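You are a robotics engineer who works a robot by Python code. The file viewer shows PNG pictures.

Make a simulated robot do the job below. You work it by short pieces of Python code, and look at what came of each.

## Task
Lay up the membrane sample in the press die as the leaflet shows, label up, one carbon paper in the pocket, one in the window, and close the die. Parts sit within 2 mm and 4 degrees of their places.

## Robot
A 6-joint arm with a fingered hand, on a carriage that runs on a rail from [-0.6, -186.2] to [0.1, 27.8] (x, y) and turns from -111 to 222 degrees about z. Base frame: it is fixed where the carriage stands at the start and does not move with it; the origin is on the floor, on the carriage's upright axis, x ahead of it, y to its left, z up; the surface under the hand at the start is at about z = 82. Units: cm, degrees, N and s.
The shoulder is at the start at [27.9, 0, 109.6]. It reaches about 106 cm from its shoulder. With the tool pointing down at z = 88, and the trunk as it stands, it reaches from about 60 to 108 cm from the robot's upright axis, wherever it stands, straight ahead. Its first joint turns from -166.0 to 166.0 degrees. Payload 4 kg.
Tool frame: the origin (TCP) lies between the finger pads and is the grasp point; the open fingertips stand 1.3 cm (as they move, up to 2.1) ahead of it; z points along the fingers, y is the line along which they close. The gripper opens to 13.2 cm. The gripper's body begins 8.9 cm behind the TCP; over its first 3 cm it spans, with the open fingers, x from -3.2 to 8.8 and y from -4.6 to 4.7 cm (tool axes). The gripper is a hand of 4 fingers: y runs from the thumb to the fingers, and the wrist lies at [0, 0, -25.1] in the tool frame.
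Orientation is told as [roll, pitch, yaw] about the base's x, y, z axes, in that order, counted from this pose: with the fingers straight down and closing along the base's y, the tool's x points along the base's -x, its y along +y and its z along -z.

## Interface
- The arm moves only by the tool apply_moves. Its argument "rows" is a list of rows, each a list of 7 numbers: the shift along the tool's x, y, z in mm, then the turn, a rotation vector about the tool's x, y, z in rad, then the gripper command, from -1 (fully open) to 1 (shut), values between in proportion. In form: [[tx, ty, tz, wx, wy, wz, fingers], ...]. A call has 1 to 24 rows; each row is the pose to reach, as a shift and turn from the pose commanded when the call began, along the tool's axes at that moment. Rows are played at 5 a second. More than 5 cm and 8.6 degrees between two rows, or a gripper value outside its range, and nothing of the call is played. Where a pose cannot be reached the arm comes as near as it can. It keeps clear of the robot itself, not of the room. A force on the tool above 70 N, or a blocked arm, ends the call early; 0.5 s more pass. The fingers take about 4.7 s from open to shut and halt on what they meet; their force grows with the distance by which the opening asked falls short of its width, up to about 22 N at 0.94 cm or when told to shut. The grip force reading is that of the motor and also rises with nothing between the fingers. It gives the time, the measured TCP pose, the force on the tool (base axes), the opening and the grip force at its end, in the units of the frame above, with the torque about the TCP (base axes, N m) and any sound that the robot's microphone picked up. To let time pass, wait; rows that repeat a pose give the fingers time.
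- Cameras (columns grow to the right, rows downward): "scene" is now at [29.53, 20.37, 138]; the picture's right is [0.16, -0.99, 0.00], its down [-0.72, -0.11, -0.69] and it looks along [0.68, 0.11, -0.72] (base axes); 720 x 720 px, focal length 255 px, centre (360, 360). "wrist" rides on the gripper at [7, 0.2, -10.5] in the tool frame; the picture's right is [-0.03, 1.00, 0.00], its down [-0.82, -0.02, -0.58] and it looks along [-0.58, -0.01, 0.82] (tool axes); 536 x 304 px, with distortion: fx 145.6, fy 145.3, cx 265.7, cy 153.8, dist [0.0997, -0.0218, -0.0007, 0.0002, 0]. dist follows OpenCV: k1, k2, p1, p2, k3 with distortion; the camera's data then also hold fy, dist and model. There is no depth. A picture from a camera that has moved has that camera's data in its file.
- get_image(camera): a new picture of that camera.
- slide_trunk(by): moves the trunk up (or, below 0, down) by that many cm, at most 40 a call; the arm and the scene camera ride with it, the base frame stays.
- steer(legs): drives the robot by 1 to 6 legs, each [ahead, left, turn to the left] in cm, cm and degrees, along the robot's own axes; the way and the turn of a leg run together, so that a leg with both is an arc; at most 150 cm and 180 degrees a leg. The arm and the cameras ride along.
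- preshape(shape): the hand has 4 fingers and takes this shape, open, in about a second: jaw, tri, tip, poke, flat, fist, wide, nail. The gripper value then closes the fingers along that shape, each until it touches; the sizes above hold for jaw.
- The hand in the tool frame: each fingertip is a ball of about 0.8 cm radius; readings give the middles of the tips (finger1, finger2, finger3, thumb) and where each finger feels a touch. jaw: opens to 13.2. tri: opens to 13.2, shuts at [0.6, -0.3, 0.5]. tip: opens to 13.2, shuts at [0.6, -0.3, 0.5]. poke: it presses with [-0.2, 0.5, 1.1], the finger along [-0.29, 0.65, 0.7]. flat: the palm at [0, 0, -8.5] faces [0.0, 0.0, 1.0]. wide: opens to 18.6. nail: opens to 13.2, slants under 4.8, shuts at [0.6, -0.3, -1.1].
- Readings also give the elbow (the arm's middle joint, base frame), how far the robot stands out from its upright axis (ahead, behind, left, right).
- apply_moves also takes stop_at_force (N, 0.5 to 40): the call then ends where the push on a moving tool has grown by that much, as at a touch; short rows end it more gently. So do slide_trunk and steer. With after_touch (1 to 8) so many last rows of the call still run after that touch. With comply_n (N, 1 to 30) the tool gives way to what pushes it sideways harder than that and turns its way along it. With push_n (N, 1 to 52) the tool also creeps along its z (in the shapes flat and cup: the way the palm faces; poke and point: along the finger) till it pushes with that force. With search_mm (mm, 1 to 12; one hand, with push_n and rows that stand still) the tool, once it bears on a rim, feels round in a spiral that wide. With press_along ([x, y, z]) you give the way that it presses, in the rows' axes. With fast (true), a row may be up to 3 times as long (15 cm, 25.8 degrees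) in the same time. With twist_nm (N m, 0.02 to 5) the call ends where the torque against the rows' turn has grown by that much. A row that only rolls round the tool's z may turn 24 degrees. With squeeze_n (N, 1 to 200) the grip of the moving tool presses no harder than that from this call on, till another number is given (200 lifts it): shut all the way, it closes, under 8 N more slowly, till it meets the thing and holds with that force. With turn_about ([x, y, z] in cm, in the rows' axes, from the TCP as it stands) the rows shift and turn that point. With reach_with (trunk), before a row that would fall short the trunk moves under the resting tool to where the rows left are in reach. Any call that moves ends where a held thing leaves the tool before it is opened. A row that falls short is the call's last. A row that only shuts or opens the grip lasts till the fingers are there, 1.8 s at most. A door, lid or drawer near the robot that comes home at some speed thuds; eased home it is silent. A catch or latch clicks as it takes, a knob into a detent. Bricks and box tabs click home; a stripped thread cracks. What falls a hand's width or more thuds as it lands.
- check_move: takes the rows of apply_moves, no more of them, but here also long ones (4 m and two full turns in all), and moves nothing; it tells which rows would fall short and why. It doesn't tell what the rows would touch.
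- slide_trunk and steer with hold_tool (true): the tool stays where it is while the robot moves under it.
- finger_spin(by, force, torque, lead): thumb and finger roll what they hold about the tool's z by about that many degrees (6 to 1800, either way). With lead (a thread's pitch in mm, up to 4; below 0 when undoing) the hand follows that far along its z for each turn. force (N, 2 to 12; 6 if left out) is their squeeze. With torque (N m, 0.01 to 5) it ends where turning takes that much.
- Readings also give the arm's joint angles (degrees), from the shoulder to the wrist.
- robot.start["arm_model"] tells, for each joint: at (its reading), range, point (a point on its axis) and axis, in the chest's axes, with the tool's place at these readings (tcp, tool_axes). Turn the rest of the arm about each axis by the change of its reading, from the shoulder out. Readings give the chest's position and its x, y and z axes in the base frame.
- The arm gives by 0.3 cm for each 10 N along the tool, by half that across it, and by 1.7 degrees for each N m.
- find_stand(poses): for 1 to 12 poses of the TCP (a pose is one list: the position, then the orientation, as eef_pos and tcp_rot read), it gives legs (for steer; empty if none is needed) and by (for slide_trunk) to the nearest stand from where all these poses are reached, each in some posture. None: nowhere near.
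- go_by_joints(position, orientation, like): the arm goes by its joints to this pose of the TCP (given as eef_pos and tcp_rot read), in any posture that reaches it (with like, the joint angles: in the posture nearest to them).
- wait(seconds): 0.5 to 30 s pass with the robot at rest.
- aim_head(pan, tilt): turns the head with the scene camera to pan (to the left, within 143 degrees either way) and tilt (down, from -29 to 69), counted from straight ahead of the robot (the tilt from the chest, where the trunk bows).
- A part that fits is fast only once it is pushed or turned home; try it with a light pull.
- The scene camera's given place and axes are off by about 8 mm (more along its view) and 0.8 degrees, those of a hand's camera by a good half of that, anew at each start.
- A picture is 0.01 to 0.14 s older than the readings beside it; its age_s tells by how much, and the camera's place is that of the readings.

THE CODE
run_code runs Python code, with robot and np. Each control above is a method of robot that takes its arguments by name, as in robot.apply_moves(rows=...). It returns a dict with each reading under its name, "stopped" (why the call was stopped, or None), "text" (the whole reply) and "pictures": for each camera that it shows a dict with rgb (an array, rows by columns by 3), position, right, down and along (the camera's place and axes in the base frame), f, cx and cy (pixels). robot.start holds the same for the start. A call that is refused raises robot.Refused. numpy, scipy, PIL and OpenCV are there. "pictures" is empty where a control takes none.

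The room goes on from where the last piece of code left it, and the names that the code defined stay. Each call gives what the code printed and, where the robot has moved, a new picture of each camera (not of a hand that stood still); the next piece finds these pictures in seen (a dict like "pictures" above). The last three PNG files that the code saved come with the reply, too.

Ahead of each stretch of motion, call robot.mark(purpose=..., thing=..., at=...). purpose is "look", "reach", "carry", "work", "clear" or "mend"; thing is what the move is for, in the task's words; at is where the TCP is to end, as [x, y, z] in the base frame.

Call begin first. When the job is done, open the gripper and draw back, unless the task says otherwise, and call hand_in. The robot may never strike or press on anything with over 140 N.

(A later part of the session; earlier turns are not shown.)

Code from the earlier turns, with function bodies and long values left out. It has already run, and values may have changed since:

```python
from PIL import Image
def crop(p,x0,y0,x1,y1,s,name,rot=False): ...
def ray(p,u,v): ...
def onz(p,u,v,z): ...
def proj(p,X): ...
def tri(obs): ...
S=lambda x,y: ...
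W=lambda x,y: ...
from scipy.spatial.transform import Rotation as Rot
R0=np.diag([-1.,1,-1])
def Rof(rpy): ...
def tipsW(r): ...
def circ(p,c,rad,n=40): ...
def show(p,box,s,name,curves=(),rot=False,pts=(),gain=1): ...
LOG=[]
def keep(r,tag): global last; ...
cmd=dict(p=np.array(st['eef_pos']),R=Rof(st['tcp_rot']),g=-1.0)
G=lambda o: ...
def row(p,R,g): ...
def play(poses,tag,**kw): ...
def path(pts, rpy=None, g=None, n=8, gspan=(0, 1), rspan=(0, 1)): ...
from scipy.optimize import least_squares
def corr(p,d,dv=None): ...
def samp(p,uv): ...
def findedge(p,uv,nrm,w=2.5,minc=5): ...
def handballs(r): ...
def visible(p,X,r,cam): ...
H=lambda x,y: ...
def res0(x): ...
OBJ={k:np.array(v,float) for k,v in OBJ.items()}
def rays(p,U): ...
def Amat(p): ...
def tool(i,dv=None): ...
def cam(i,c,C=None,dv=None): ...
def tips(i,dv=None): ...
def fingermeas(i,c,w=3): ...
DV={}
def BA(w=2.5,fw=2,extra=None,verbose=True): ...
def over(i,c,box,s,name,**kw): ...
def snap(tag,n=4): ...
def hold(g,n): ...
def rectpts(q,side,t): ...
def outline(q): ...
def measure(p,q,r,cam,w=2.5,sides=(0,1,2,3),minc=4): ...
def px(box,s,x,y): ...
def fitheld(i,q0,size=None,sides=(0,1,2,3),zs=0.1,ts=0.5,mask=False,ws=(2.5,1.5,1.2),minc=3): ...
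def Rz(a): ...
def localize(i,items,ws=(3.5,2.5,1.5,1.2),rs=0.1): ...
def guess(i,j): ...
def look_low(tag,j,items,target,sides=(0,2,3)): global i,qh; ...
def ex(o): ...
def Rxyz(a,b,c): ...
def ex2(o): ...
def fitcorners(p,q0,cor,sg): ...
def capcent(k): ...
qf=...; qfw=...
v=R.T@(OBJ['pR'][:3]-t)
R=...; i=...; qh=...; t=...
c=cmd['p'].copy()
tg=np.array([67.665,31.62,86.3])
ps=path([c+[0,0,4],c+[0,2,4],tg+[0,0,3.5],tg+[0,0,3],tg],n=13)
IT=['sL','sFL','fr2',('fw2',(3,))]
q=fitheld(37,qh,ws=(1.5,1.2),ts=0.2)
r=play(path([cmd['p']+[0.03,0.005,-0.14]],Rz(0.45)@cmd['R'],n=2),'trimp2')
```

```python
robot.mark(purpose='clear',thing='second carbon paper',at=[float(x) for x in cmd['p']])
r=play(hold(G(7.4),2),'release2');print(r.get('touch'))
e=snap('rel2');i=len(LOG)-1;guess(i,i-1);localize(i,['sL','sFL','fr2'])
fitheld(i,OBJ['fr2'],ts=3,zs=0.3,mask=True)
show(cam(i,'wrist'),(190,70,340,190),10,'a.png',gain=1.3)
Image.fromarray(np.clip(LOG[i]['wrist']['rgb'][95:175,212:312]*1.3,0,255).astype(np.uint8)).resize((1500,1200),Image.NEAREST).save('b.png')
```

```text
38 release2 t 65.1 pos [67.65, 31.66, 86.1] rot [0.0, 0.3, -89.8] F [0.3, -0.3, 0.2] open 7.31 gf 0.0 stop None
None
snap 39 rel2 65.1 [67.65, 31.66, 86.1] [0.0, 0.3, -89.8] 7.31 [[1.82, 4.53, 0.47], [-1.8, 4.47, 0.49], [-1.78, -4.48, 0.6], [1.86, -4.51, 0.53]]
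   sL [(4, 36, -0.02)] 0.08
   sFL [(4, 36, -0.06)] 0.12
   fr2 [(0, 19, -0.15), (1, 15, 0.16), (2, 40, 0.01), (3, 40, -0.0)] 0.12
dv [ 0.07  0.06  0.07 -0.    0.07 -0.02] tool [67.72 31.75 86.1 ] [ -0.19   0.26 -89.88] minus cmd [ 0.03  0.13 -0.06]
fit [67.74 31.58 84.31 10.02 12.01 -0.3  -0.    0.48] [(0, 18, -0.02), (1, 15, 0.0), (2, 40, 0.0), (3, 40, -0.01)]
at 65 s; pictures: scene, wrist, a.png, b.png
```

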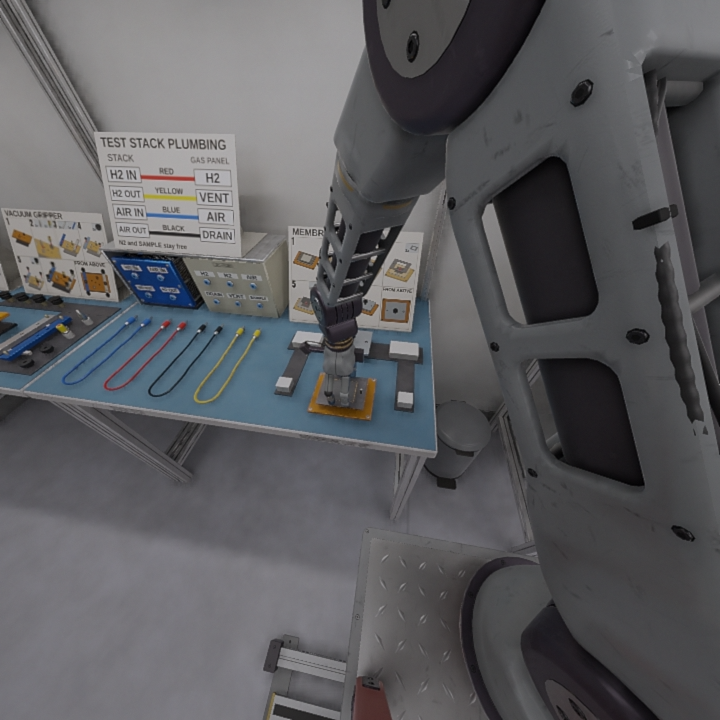

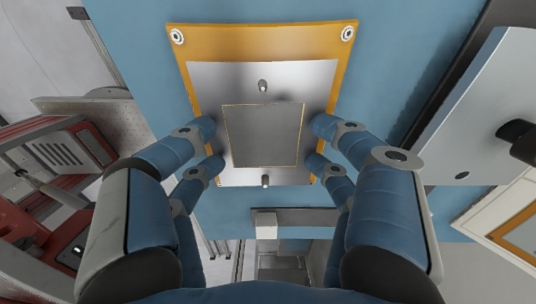

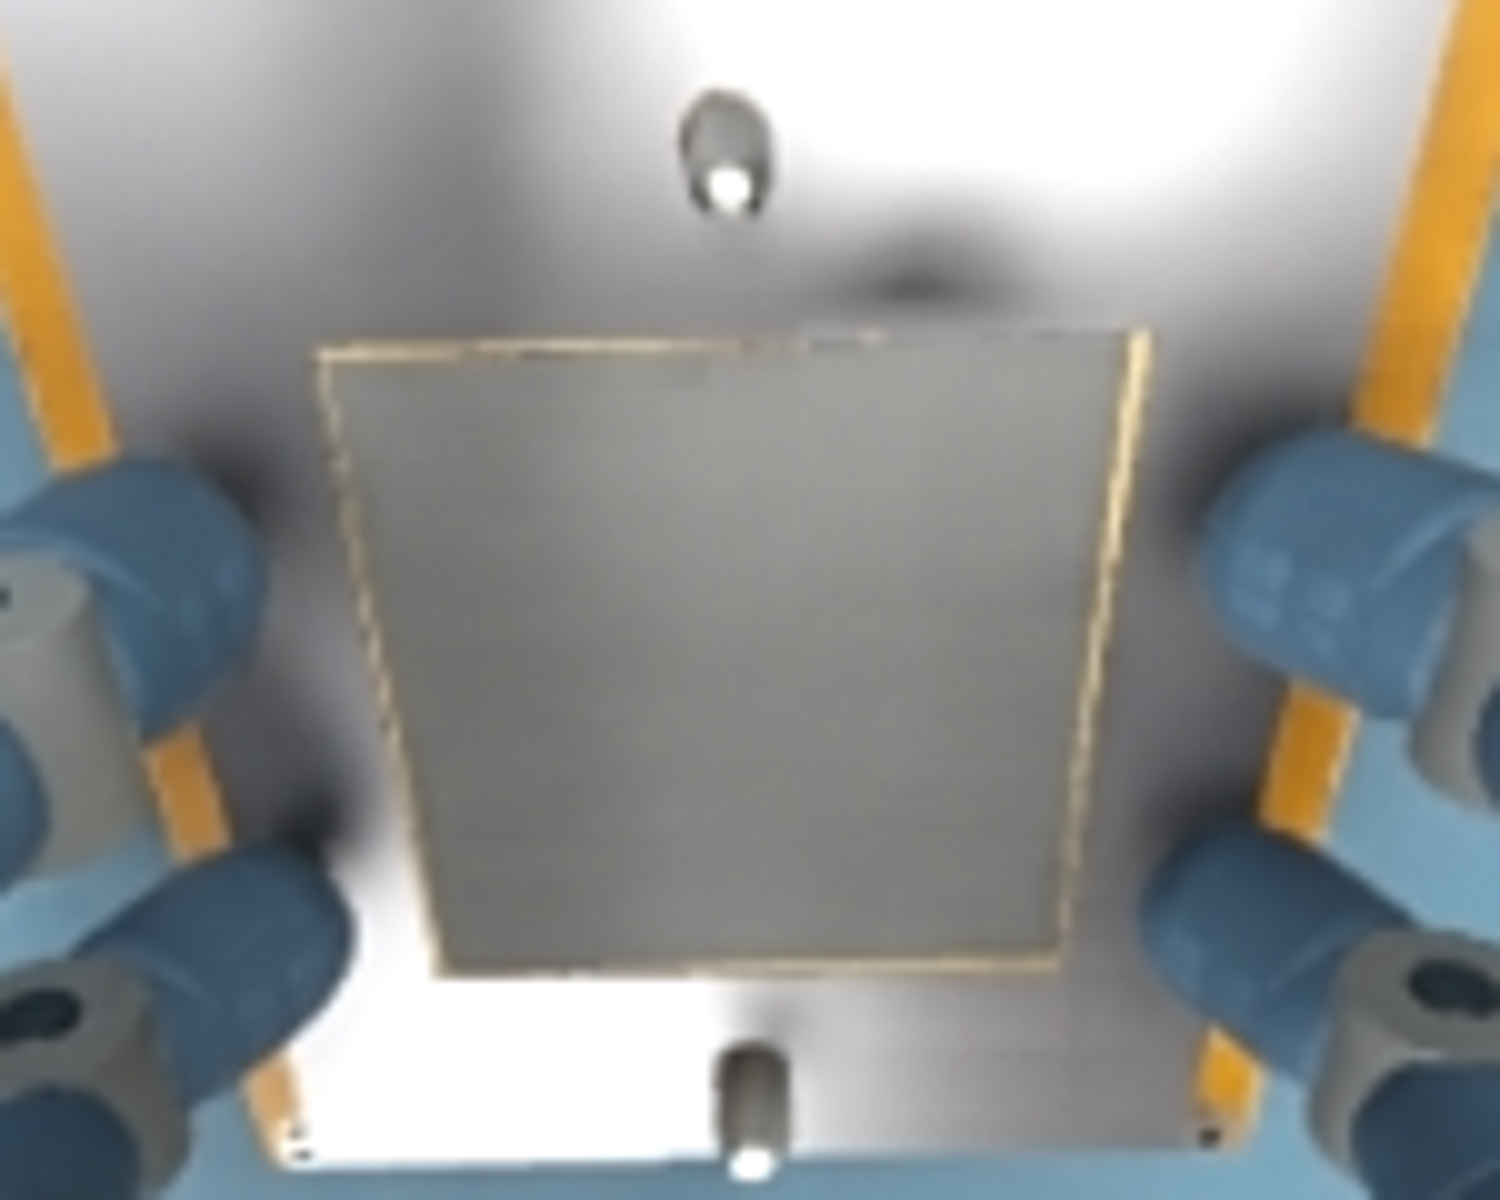

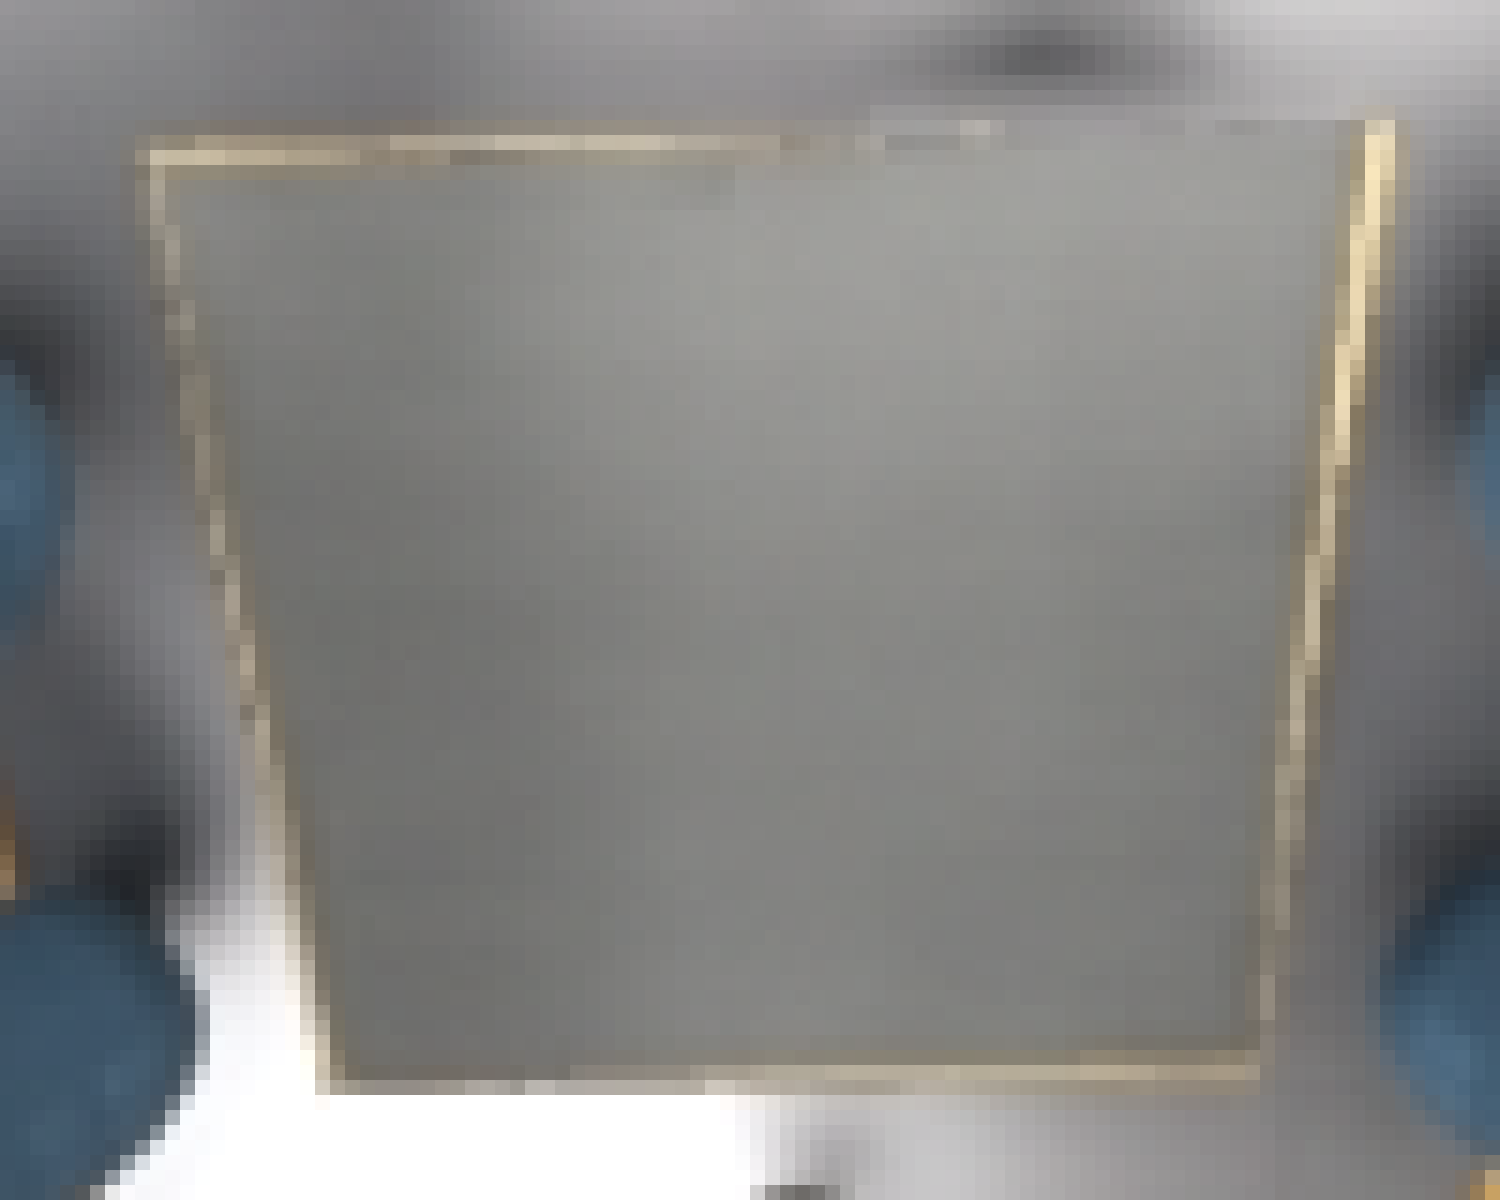

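```python
p=cam(39,'wrist');ref=cam(33,'wrist')
qq=OBJ['fw2'].copy();qq[3:5]=6.16
for sd in range(4):
    ts=np.linspace(-0.88,0.88,12);out=[]
    c0=samp(ref,proj(ref,rectpts(qq,[sd]*12,ts)));c0=(c0[:,0]-c0[:,2])
    for t_,cc in zip(ts,c0):
        offs=np.linspace(-0.45,0.45,46);v=[]
        for o in offs:
            q_=OBJ['fw2'].copy();q_[3 if sd<2 else 4]+=2*o
            s_=samp(p,proj(p,rectpts(q_,[sd]*5,t_+np.linspace(-.06,.06,5)))).mean(0);v.append(s_[0]-s_[2])
        v=np.array(v);b=(v[:4].mean()+v[-4:].mean())/2
        out.append((v-b).sum()*0.02/cc*10)
    print(sd,np.array(out),np.polyval(np.polyfit(ts,out,1),[-1,1]),c0.mean())
show(cam(30,'wrist'),(380,10,536,200),6,'a.png',gain=1.6)
show(cam(24,'wrist'),(210,190,330,280),12,'b.png',gain=1.6)
show(cam(12,'wrist'),(380,60,536,210),8,'c.png',gain=1.6)
```

```text
0 [1.01 0.91 0.78 0.86 0.87 0.85 0.81 0.65 0.57 0.48 0.41 0.41] [1.05 0.38] 71.97512686997715
1 [0.41 0.56 0.67 0.75 0.84 0.91 1.   1.07 1.12 1.36 1.34 1.39] [0.4 1.5] 79.30639116629366
2 [0.58 0.82 0.65 0.83 0.91 1.01 0.98 1.09 1.21 1.24 1.4  1.27] [0.58 1.42] 55.69697547173362
3 [ 0.78  0.71  0.59  0.51  0.5   0.4   0.26  0.09  0.09 -0.02  0.    0.01] [ 0.82 -0.17] 82.5804370366596
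at 65 s; pictures: a.png, b.png, c.png
```

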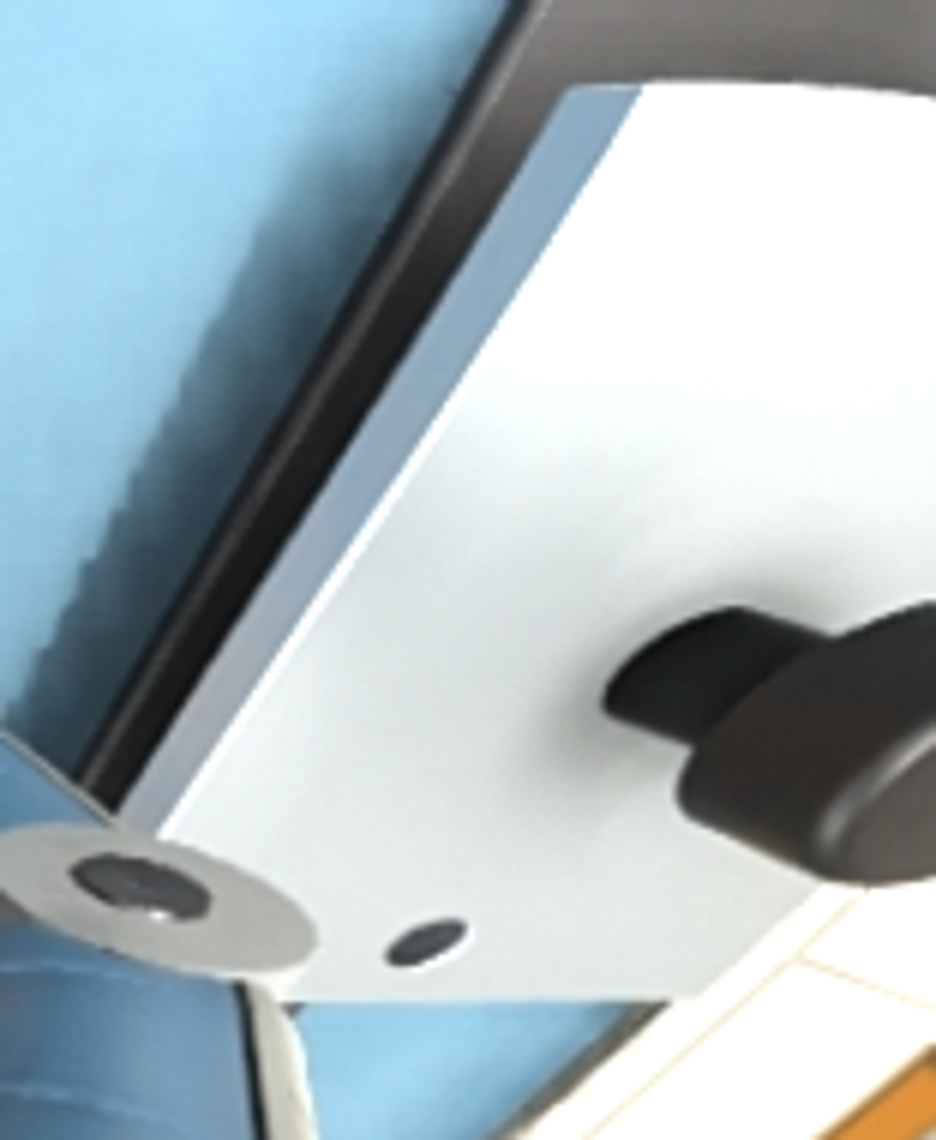

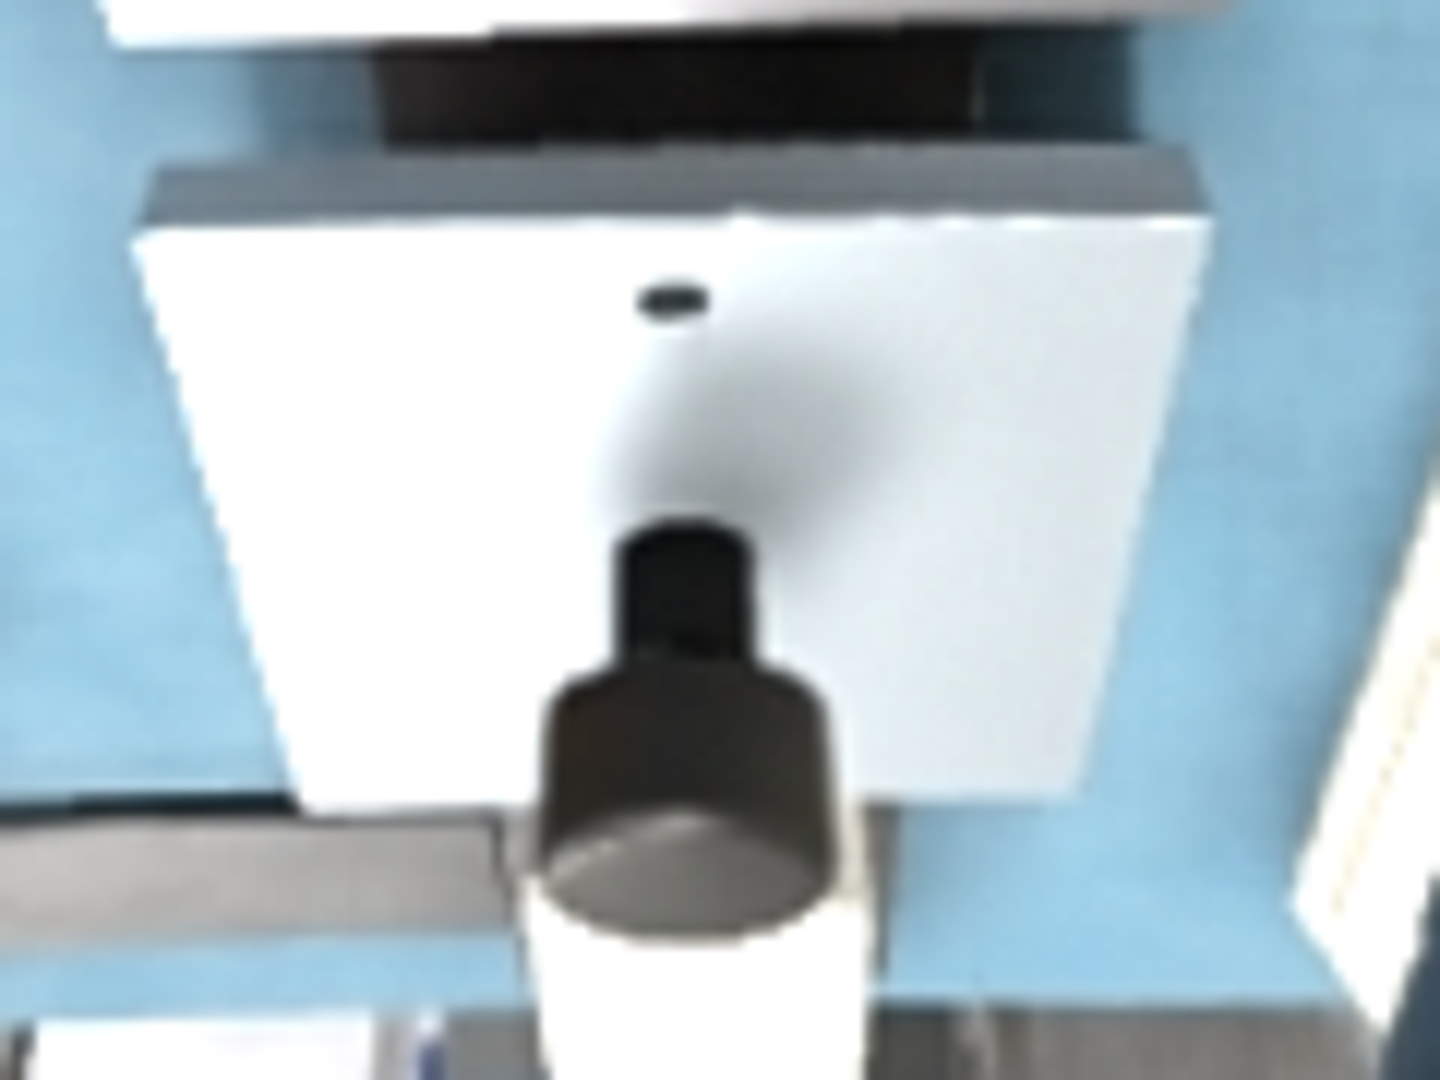

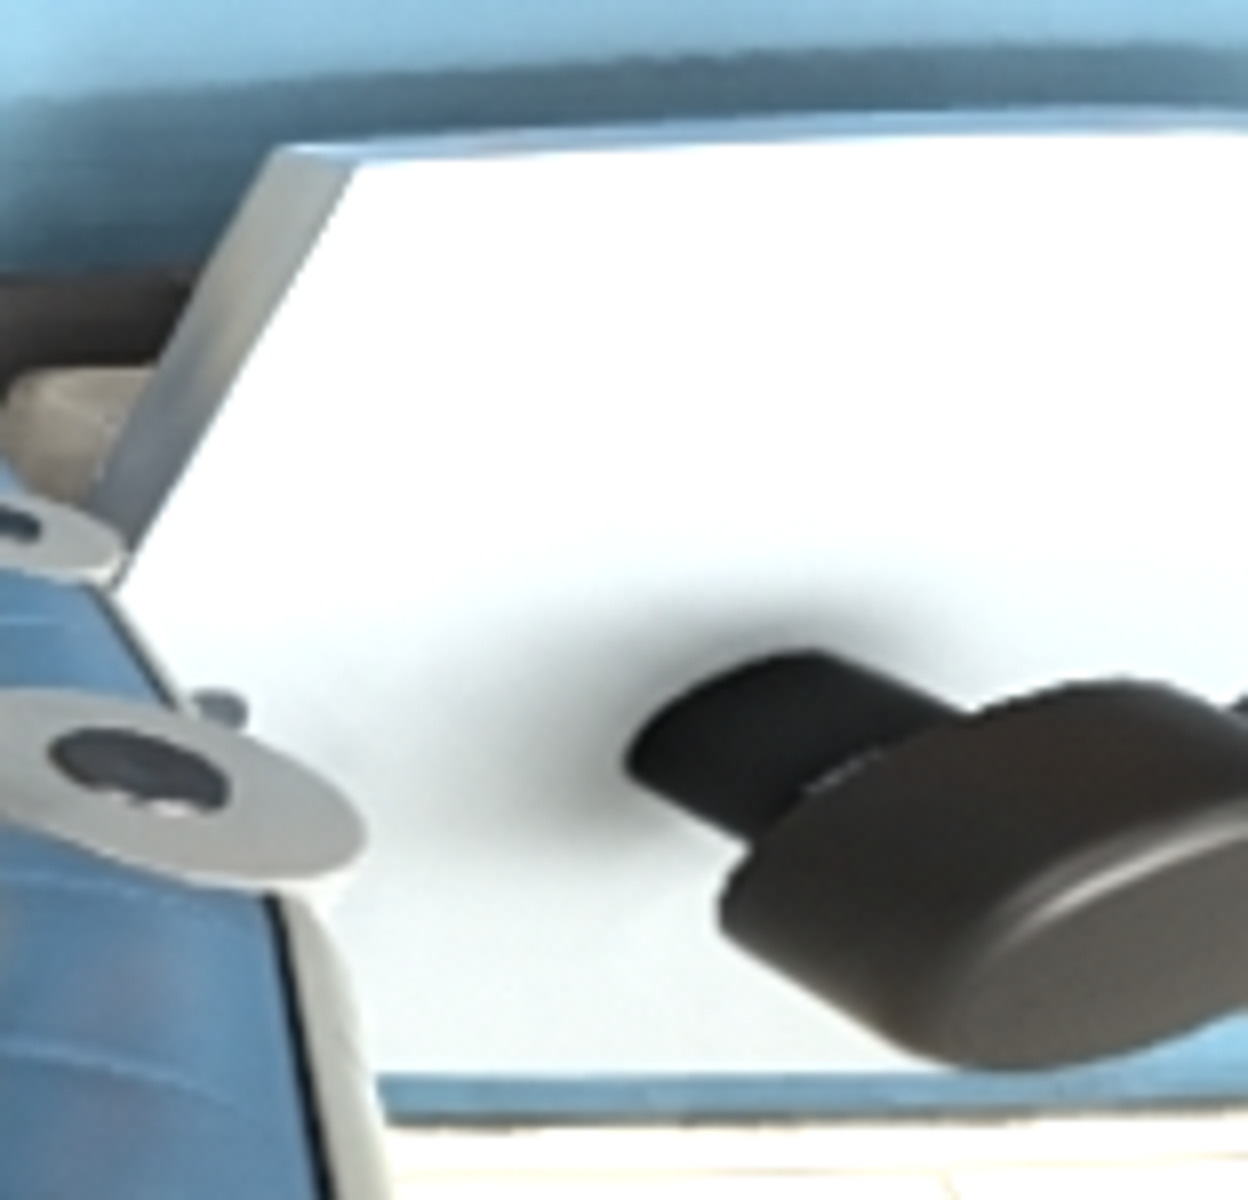

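```python
qq=OBJ['top'].copy();MM=[]
for it in range(2):
    MM=[(k,measure(cam(k,'wrist'),qq,LOG[k]['r'],'wrist',2.5 if it==0 else 1.5)) for k in (11,17,18,24,4,10,0)]
    def f(x):
        e=np.concatenate([((proj(cam(k,'wrist'),rectpts(x,m[0],m[1]))-m[2])*m[3]).sum(1) for k,m in MM if len(m[0])]);return e
    s=least_squares(f,qq,loss='cauchy',f_scale=0.4);qq=s.x;print(qq,np.median(abs(s.fun)))
OBJ['top']=qq
def knob(c,z0,z1,z2,rs,rh): return [outline(np.r_[c,z,2*r_,0,0]) for z,r_ in((z0,rs),(z1,rh),(z2,rh))]
K=knob(qq[:2],qq[2],qq[2]+1.9,qq[2]+3.4,0.72,1.4)+[outline(qq),outline(qq-[0,0,0.8,0,0,0])]
show(cam(24,'wrist'),(210,190,330,280),12,'b.png',K,gain=1.6)
show(cam(12,'wrist'),(380,60,536,210),8,'c.png',K,gain=1.6)
show(cam(10,'wrist'),(215,200,335,290),12,'a.png',K,gain=1.6)
```

```text
[85.65 32.7  85.37  9.89 11.99 -0.47] 0.17413519176529277
[85.64 32.73 85.4   9.86 12.02 -0.41] 0.18654090276717777
at 65 s; pictures: b.png, c.png, a.png
```

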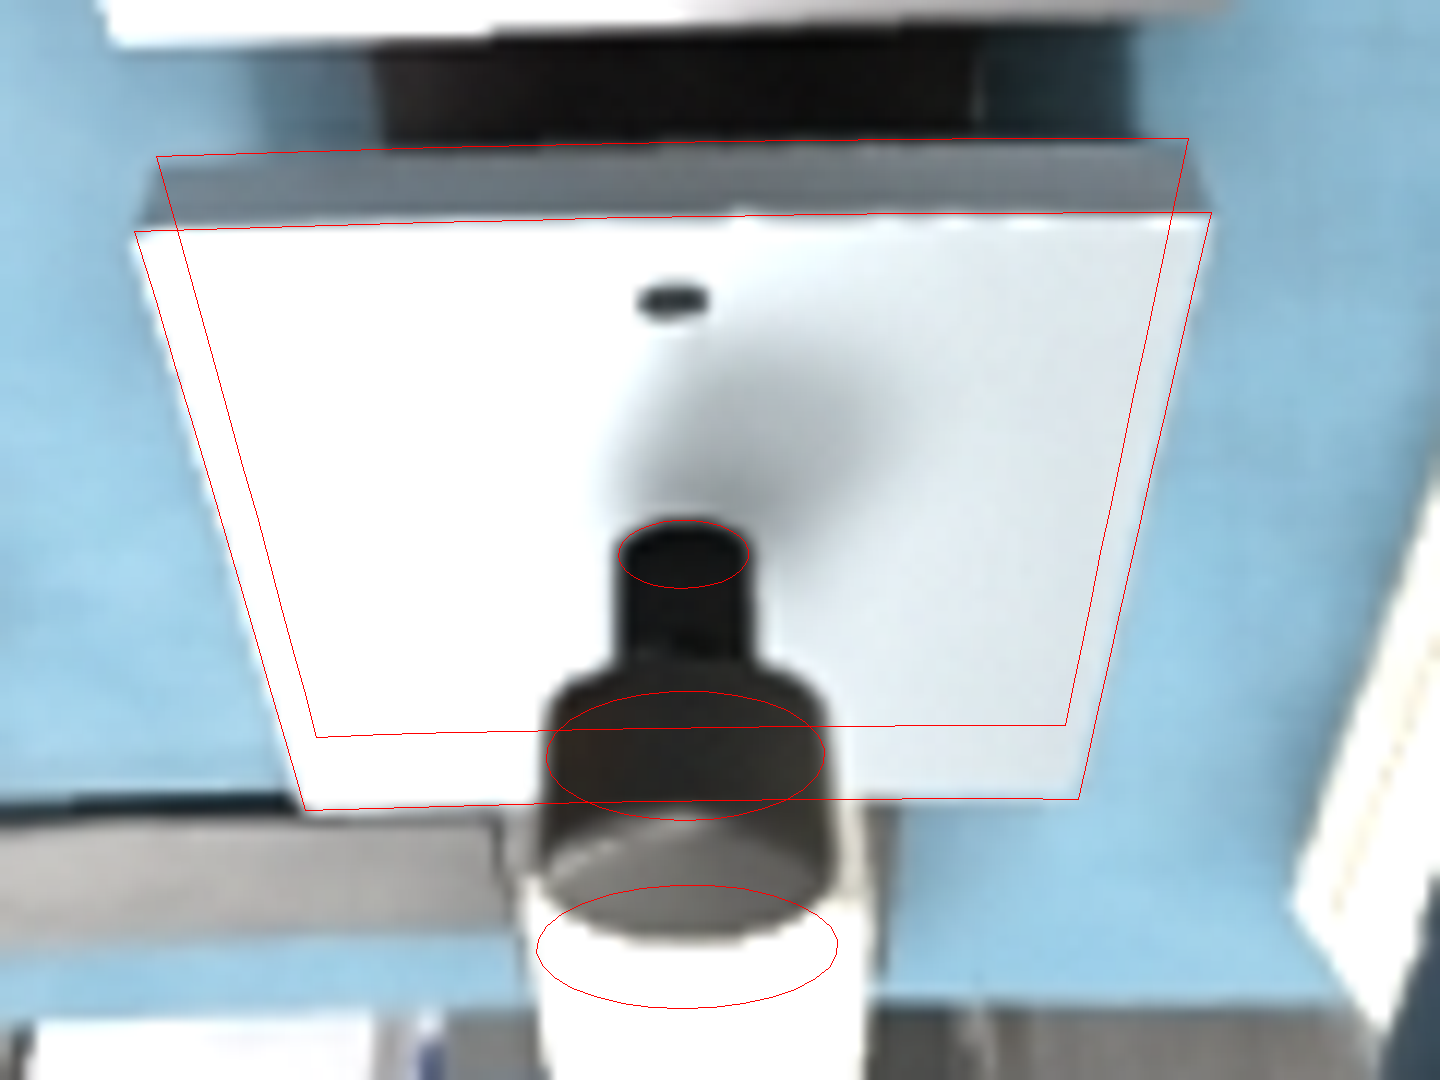

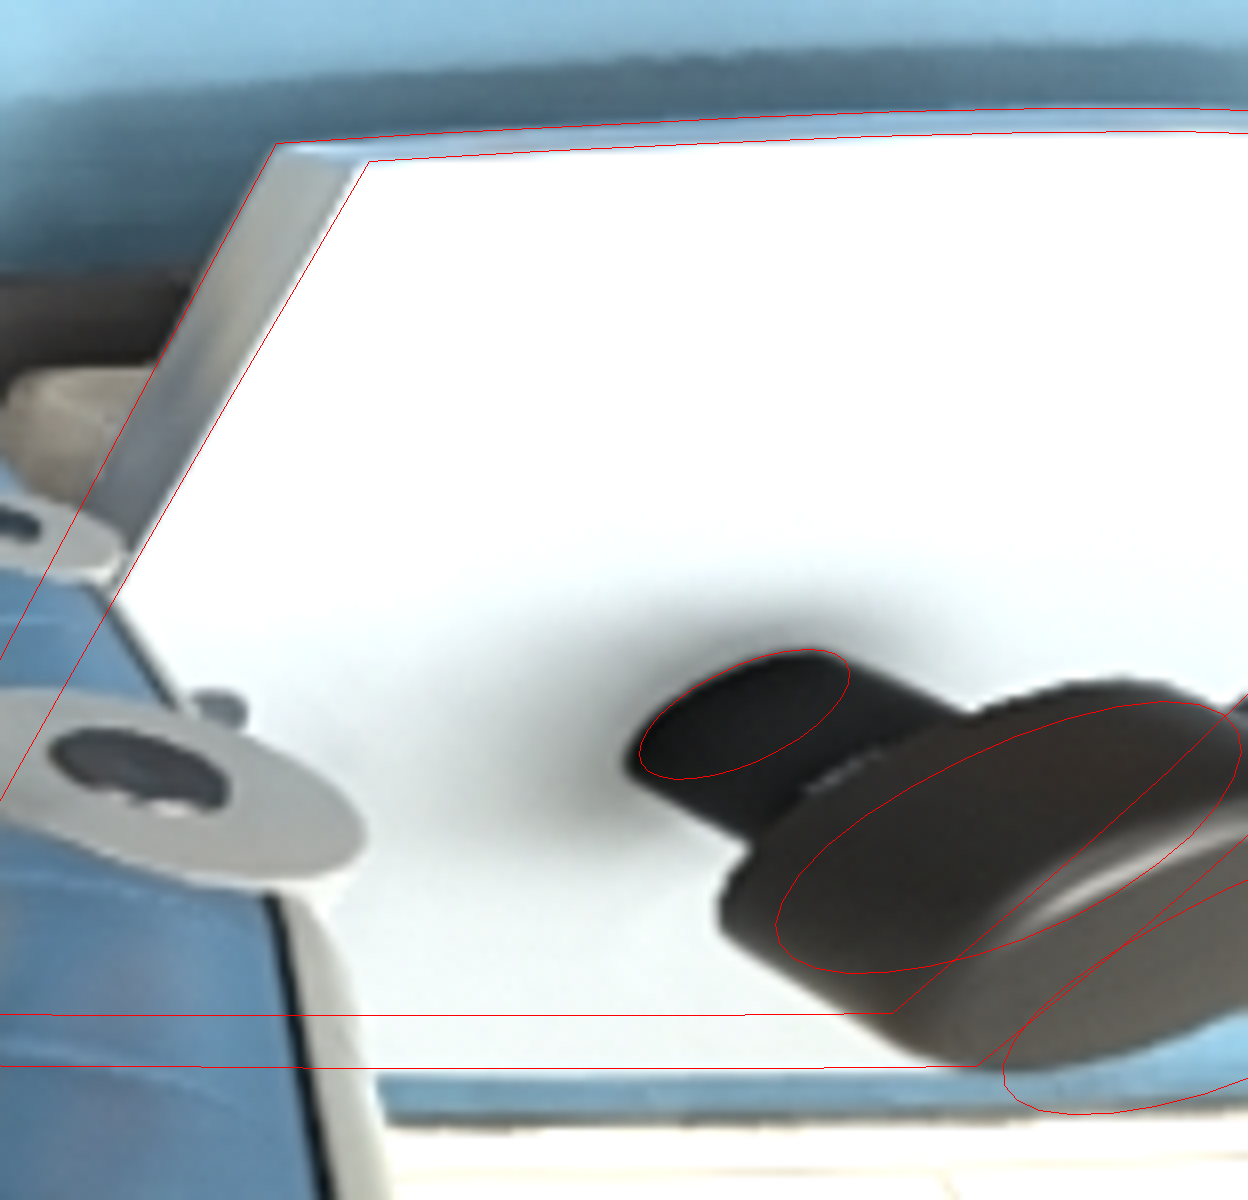

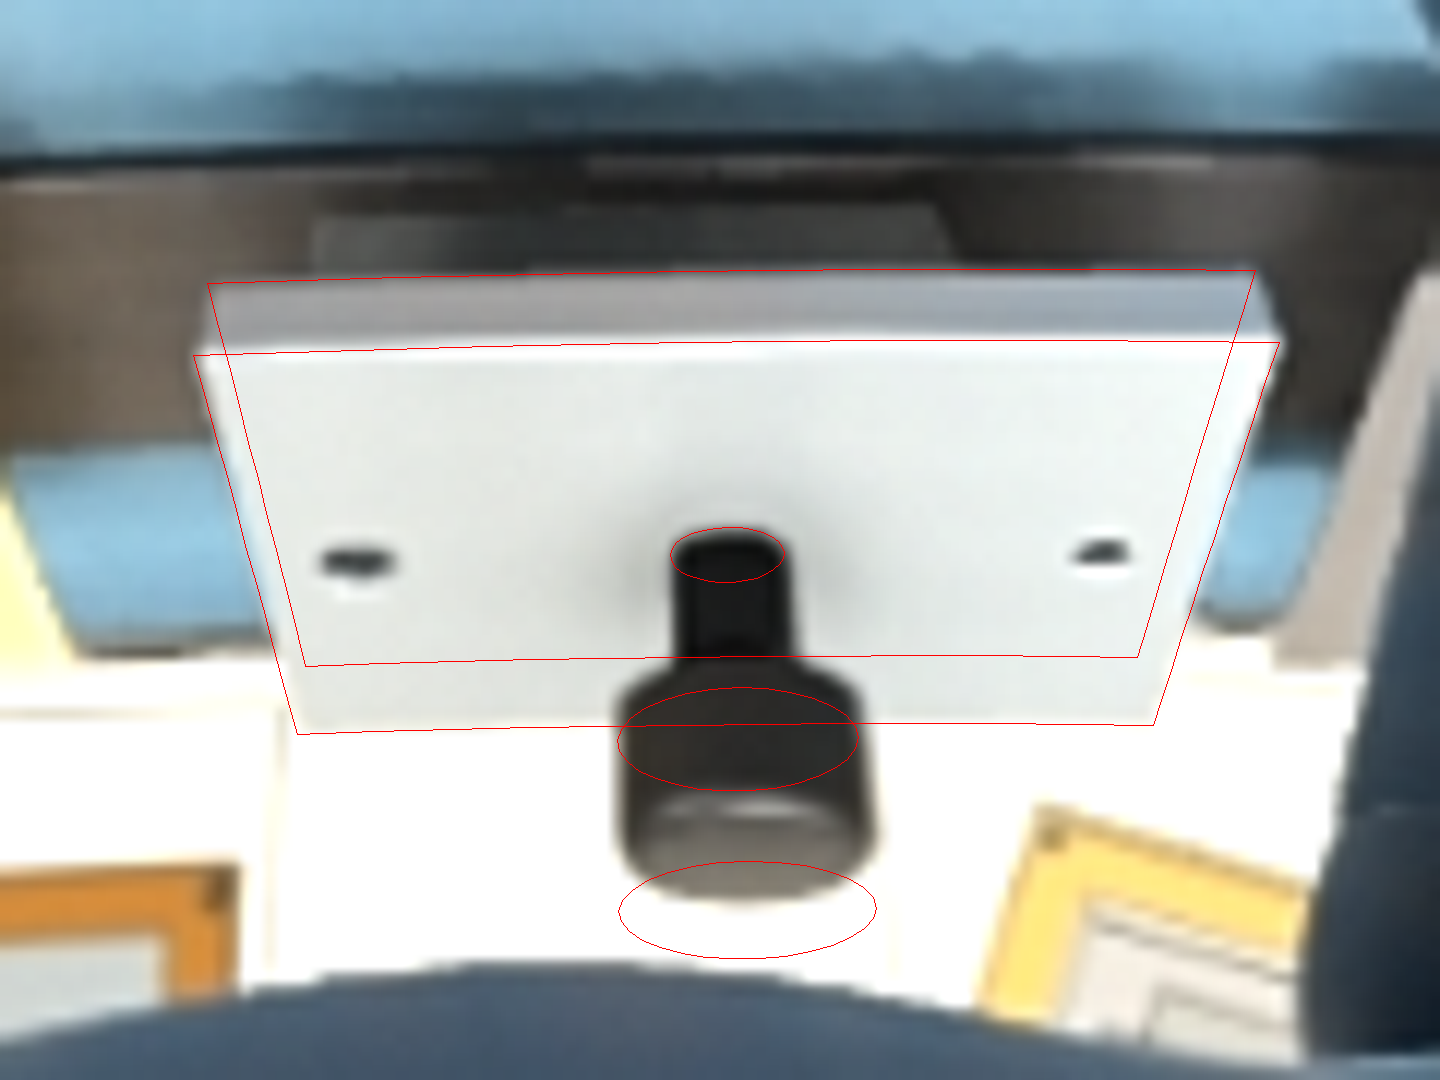

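```python
c=cmd['p'].copy()
robot.mark(purpose='clear',thing='second carbon paper',at=[float(c[0]+0.5),float(c[1]),float(c[2]+3.5)])
r=play(path([c+[0,0,2],c+[0.5,0,3.5]],n=4),'up2')
robot.mark(purpose='reach',thing='top plate of the die',at=[85.95,32.1,88.25])
r=keep(robot.preshape(shape='tri'),'tri');cmd['g']=-1;print(r['text'])
e=snap('tri');i=len(LOG)-1;guess(i,39);localize(i,['sL','sFL','fr2'])
fitheld(i,OBJ['fr2'],ts=3,zs=0.3)
show(cam(i,'wrist'),(190,50,340,180),10,'a.png',gain=1.2)
```

```text
39 up2 t 66.2 pos [68.1, 31.56, 89.53] rot [0.0, 0.3, -89.8] F [-0.9, 0.1, 0.2] open 7.31 gf 0.0 stop None
39 tri t 67.1 pos [68.1, 31.58, 89.5] rot [0.0, 0.3, -89.8] F [-0.4, -0.6, 0.1] open 13.1 gf 0.0 stop None
t: 67.1
eef_pos: [68.1, 31.58, 89.5]
tcp_rot: [0.0, 0.3, -89.8]
contact_force: [-0.4, -0.6, 0.1]
torque: [0.0, -0.01, 0.01]
opening: 13.1
gripper_force: 0.0
shape: tri
fingertips: [[1.77, 7.41, 0.53], [-1.78, 7.35, 0.59], [-1.8, -7.35, 0.57], [1.79, -7.35, 0.61]]
joint angles: [-38.1, 32.6, 0.0, 112.5, 0.4, 34.8, 37.6]
elbow: [48.5, 16.0, 143.35]
trunk travel left (down, up): [-41.1, 21.7]
robot x, y, heading: [-0.23, 0.16, -0.1]
stands out: [76.4, 30.0, 50.8, 209.3]
chest position: [27.88, 0.03, 109.51]
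chest axes: [[1.0, 0.0, 0.0], [0.0, 1.0, 0.0], [0.0, 0.0, 1.0]]
head pan, tilt: [9.0, 46.4]
snap 40 tri 67.1 [68.1, 31.58, 89.5] [0.0, 0.3, -89.8] 13.1 [[1.77, 7.41, 0.53], [-1.78, 7.35, 0.59], [-1.8, -7.35, 0.57], [1.79, -7.35, 0.61]]
   sL [(4, 29, 0.05)] 0.16
   sFL [(4, 29, 0.01)] 0.21
   fr2 [(0, 40, -0.1), (1, 40, 0.07), (2, 40, 0.06), (3, 40, 0.0)] 0.13
dv [ 0.03  0.09 -0.03 -0.    0.03  0.01] tool [68.25 31.71 89.48] [ -0.21   0.16 -89.81] minus cmd [ 0.05  0.08 -0.18]
fit [67.76 31.58 84.3  10.02 12.01 -0.24 -0.    0.93] [(0, 40, -0.02), (1, 40, 0.0), (2, 40, 0.03), (3, 40, 0.01)]
at 67 s; pictures: scene, wrist, a.png
```

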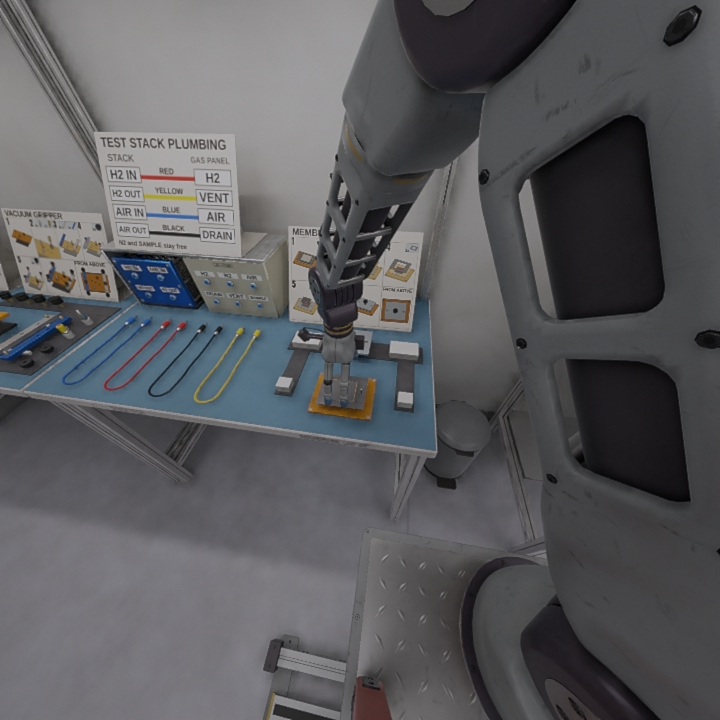

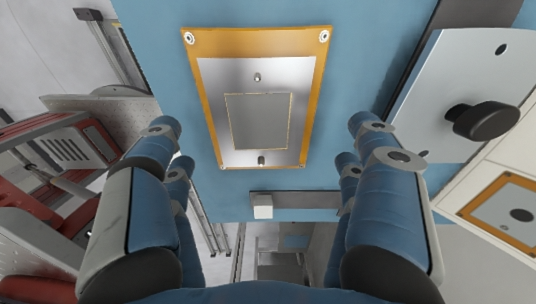

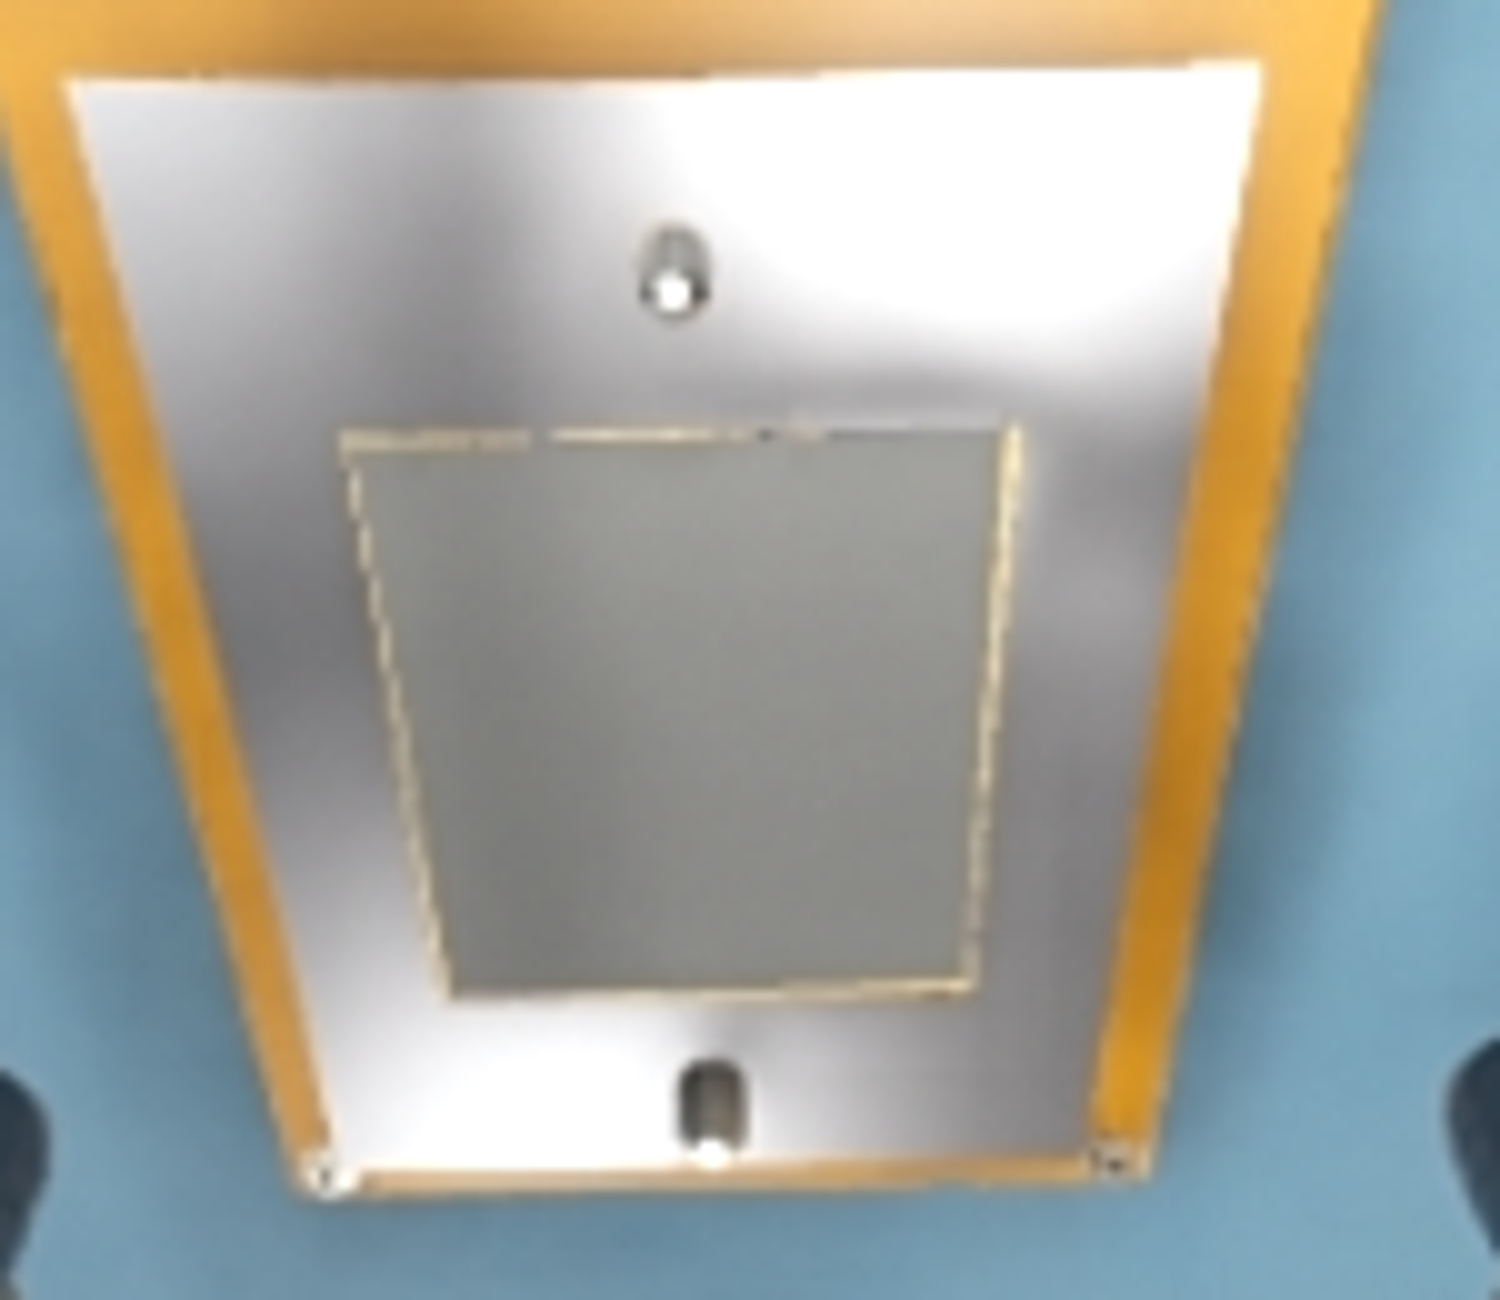

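```python
c=cmd['p'].copy();tg=np.array([85.9,32.0,90.8])
r=play(path([c+[1.5,0,3],tg+[-2,0,3],tg],g=G(5.0),n=15,gspan=(0,0.95)),'toknob');print(r['fingertips'])
e=snap('hoverknob');i=len(LOG)-1;guess(i,39)
OBJ['top'][3:5]=[10,12];localize(i,['top'])
t,R=tool(i);print(R.T@(OBJ['top'][:3]-t))
qq=OBJ['top']
show(cam(i,'wrist'),(120,20,420,230),6,'a.png',localize.C+knob(qq[:2],qq[2],qq[2]+1.6,qq[2]+3.0,0.75,1.47),pts=localize.U)
```

```text
40 toknob t 70.6 pos [85.71, 32.0, 90.7] rot [0.0, 0.3, -89.8] F [-0.1, 0.2, -0.5] open 5.02 gf 0.0 stop None
[[1.74, 3.18, 0.52], [-1.79, 3.39, 0.54], [-1.83, -3.35, 0.48], [1.79, -3.4, 0.41]]
snap 41 hoverknob 70.6 [85.71, 32.0, 90.7] [0.0, 0.3, -89.8] 5.02 [[1.74, 3.18, 0.52], [-1.79, 3.39, 0.54], [-1.83, -3.35, 0.48], [1.79, -3.4, 0.41]]
   top [(0, 23, 0.07), (1, 20, 0.1), (2, 28, -0.08), (3, 40, 0.0)] 0.08
dv [ 0.03  0.09  0.14  0.04 -0.   -0.04] tool [85.83 32.21 90.83] [ -0.11   0.38 -89.88] minus cmd [-0.07  0.21  0.03]
[ 0.49 -0.18  5.43]
at 71 s; pictures: scene, wrist, a.png
```

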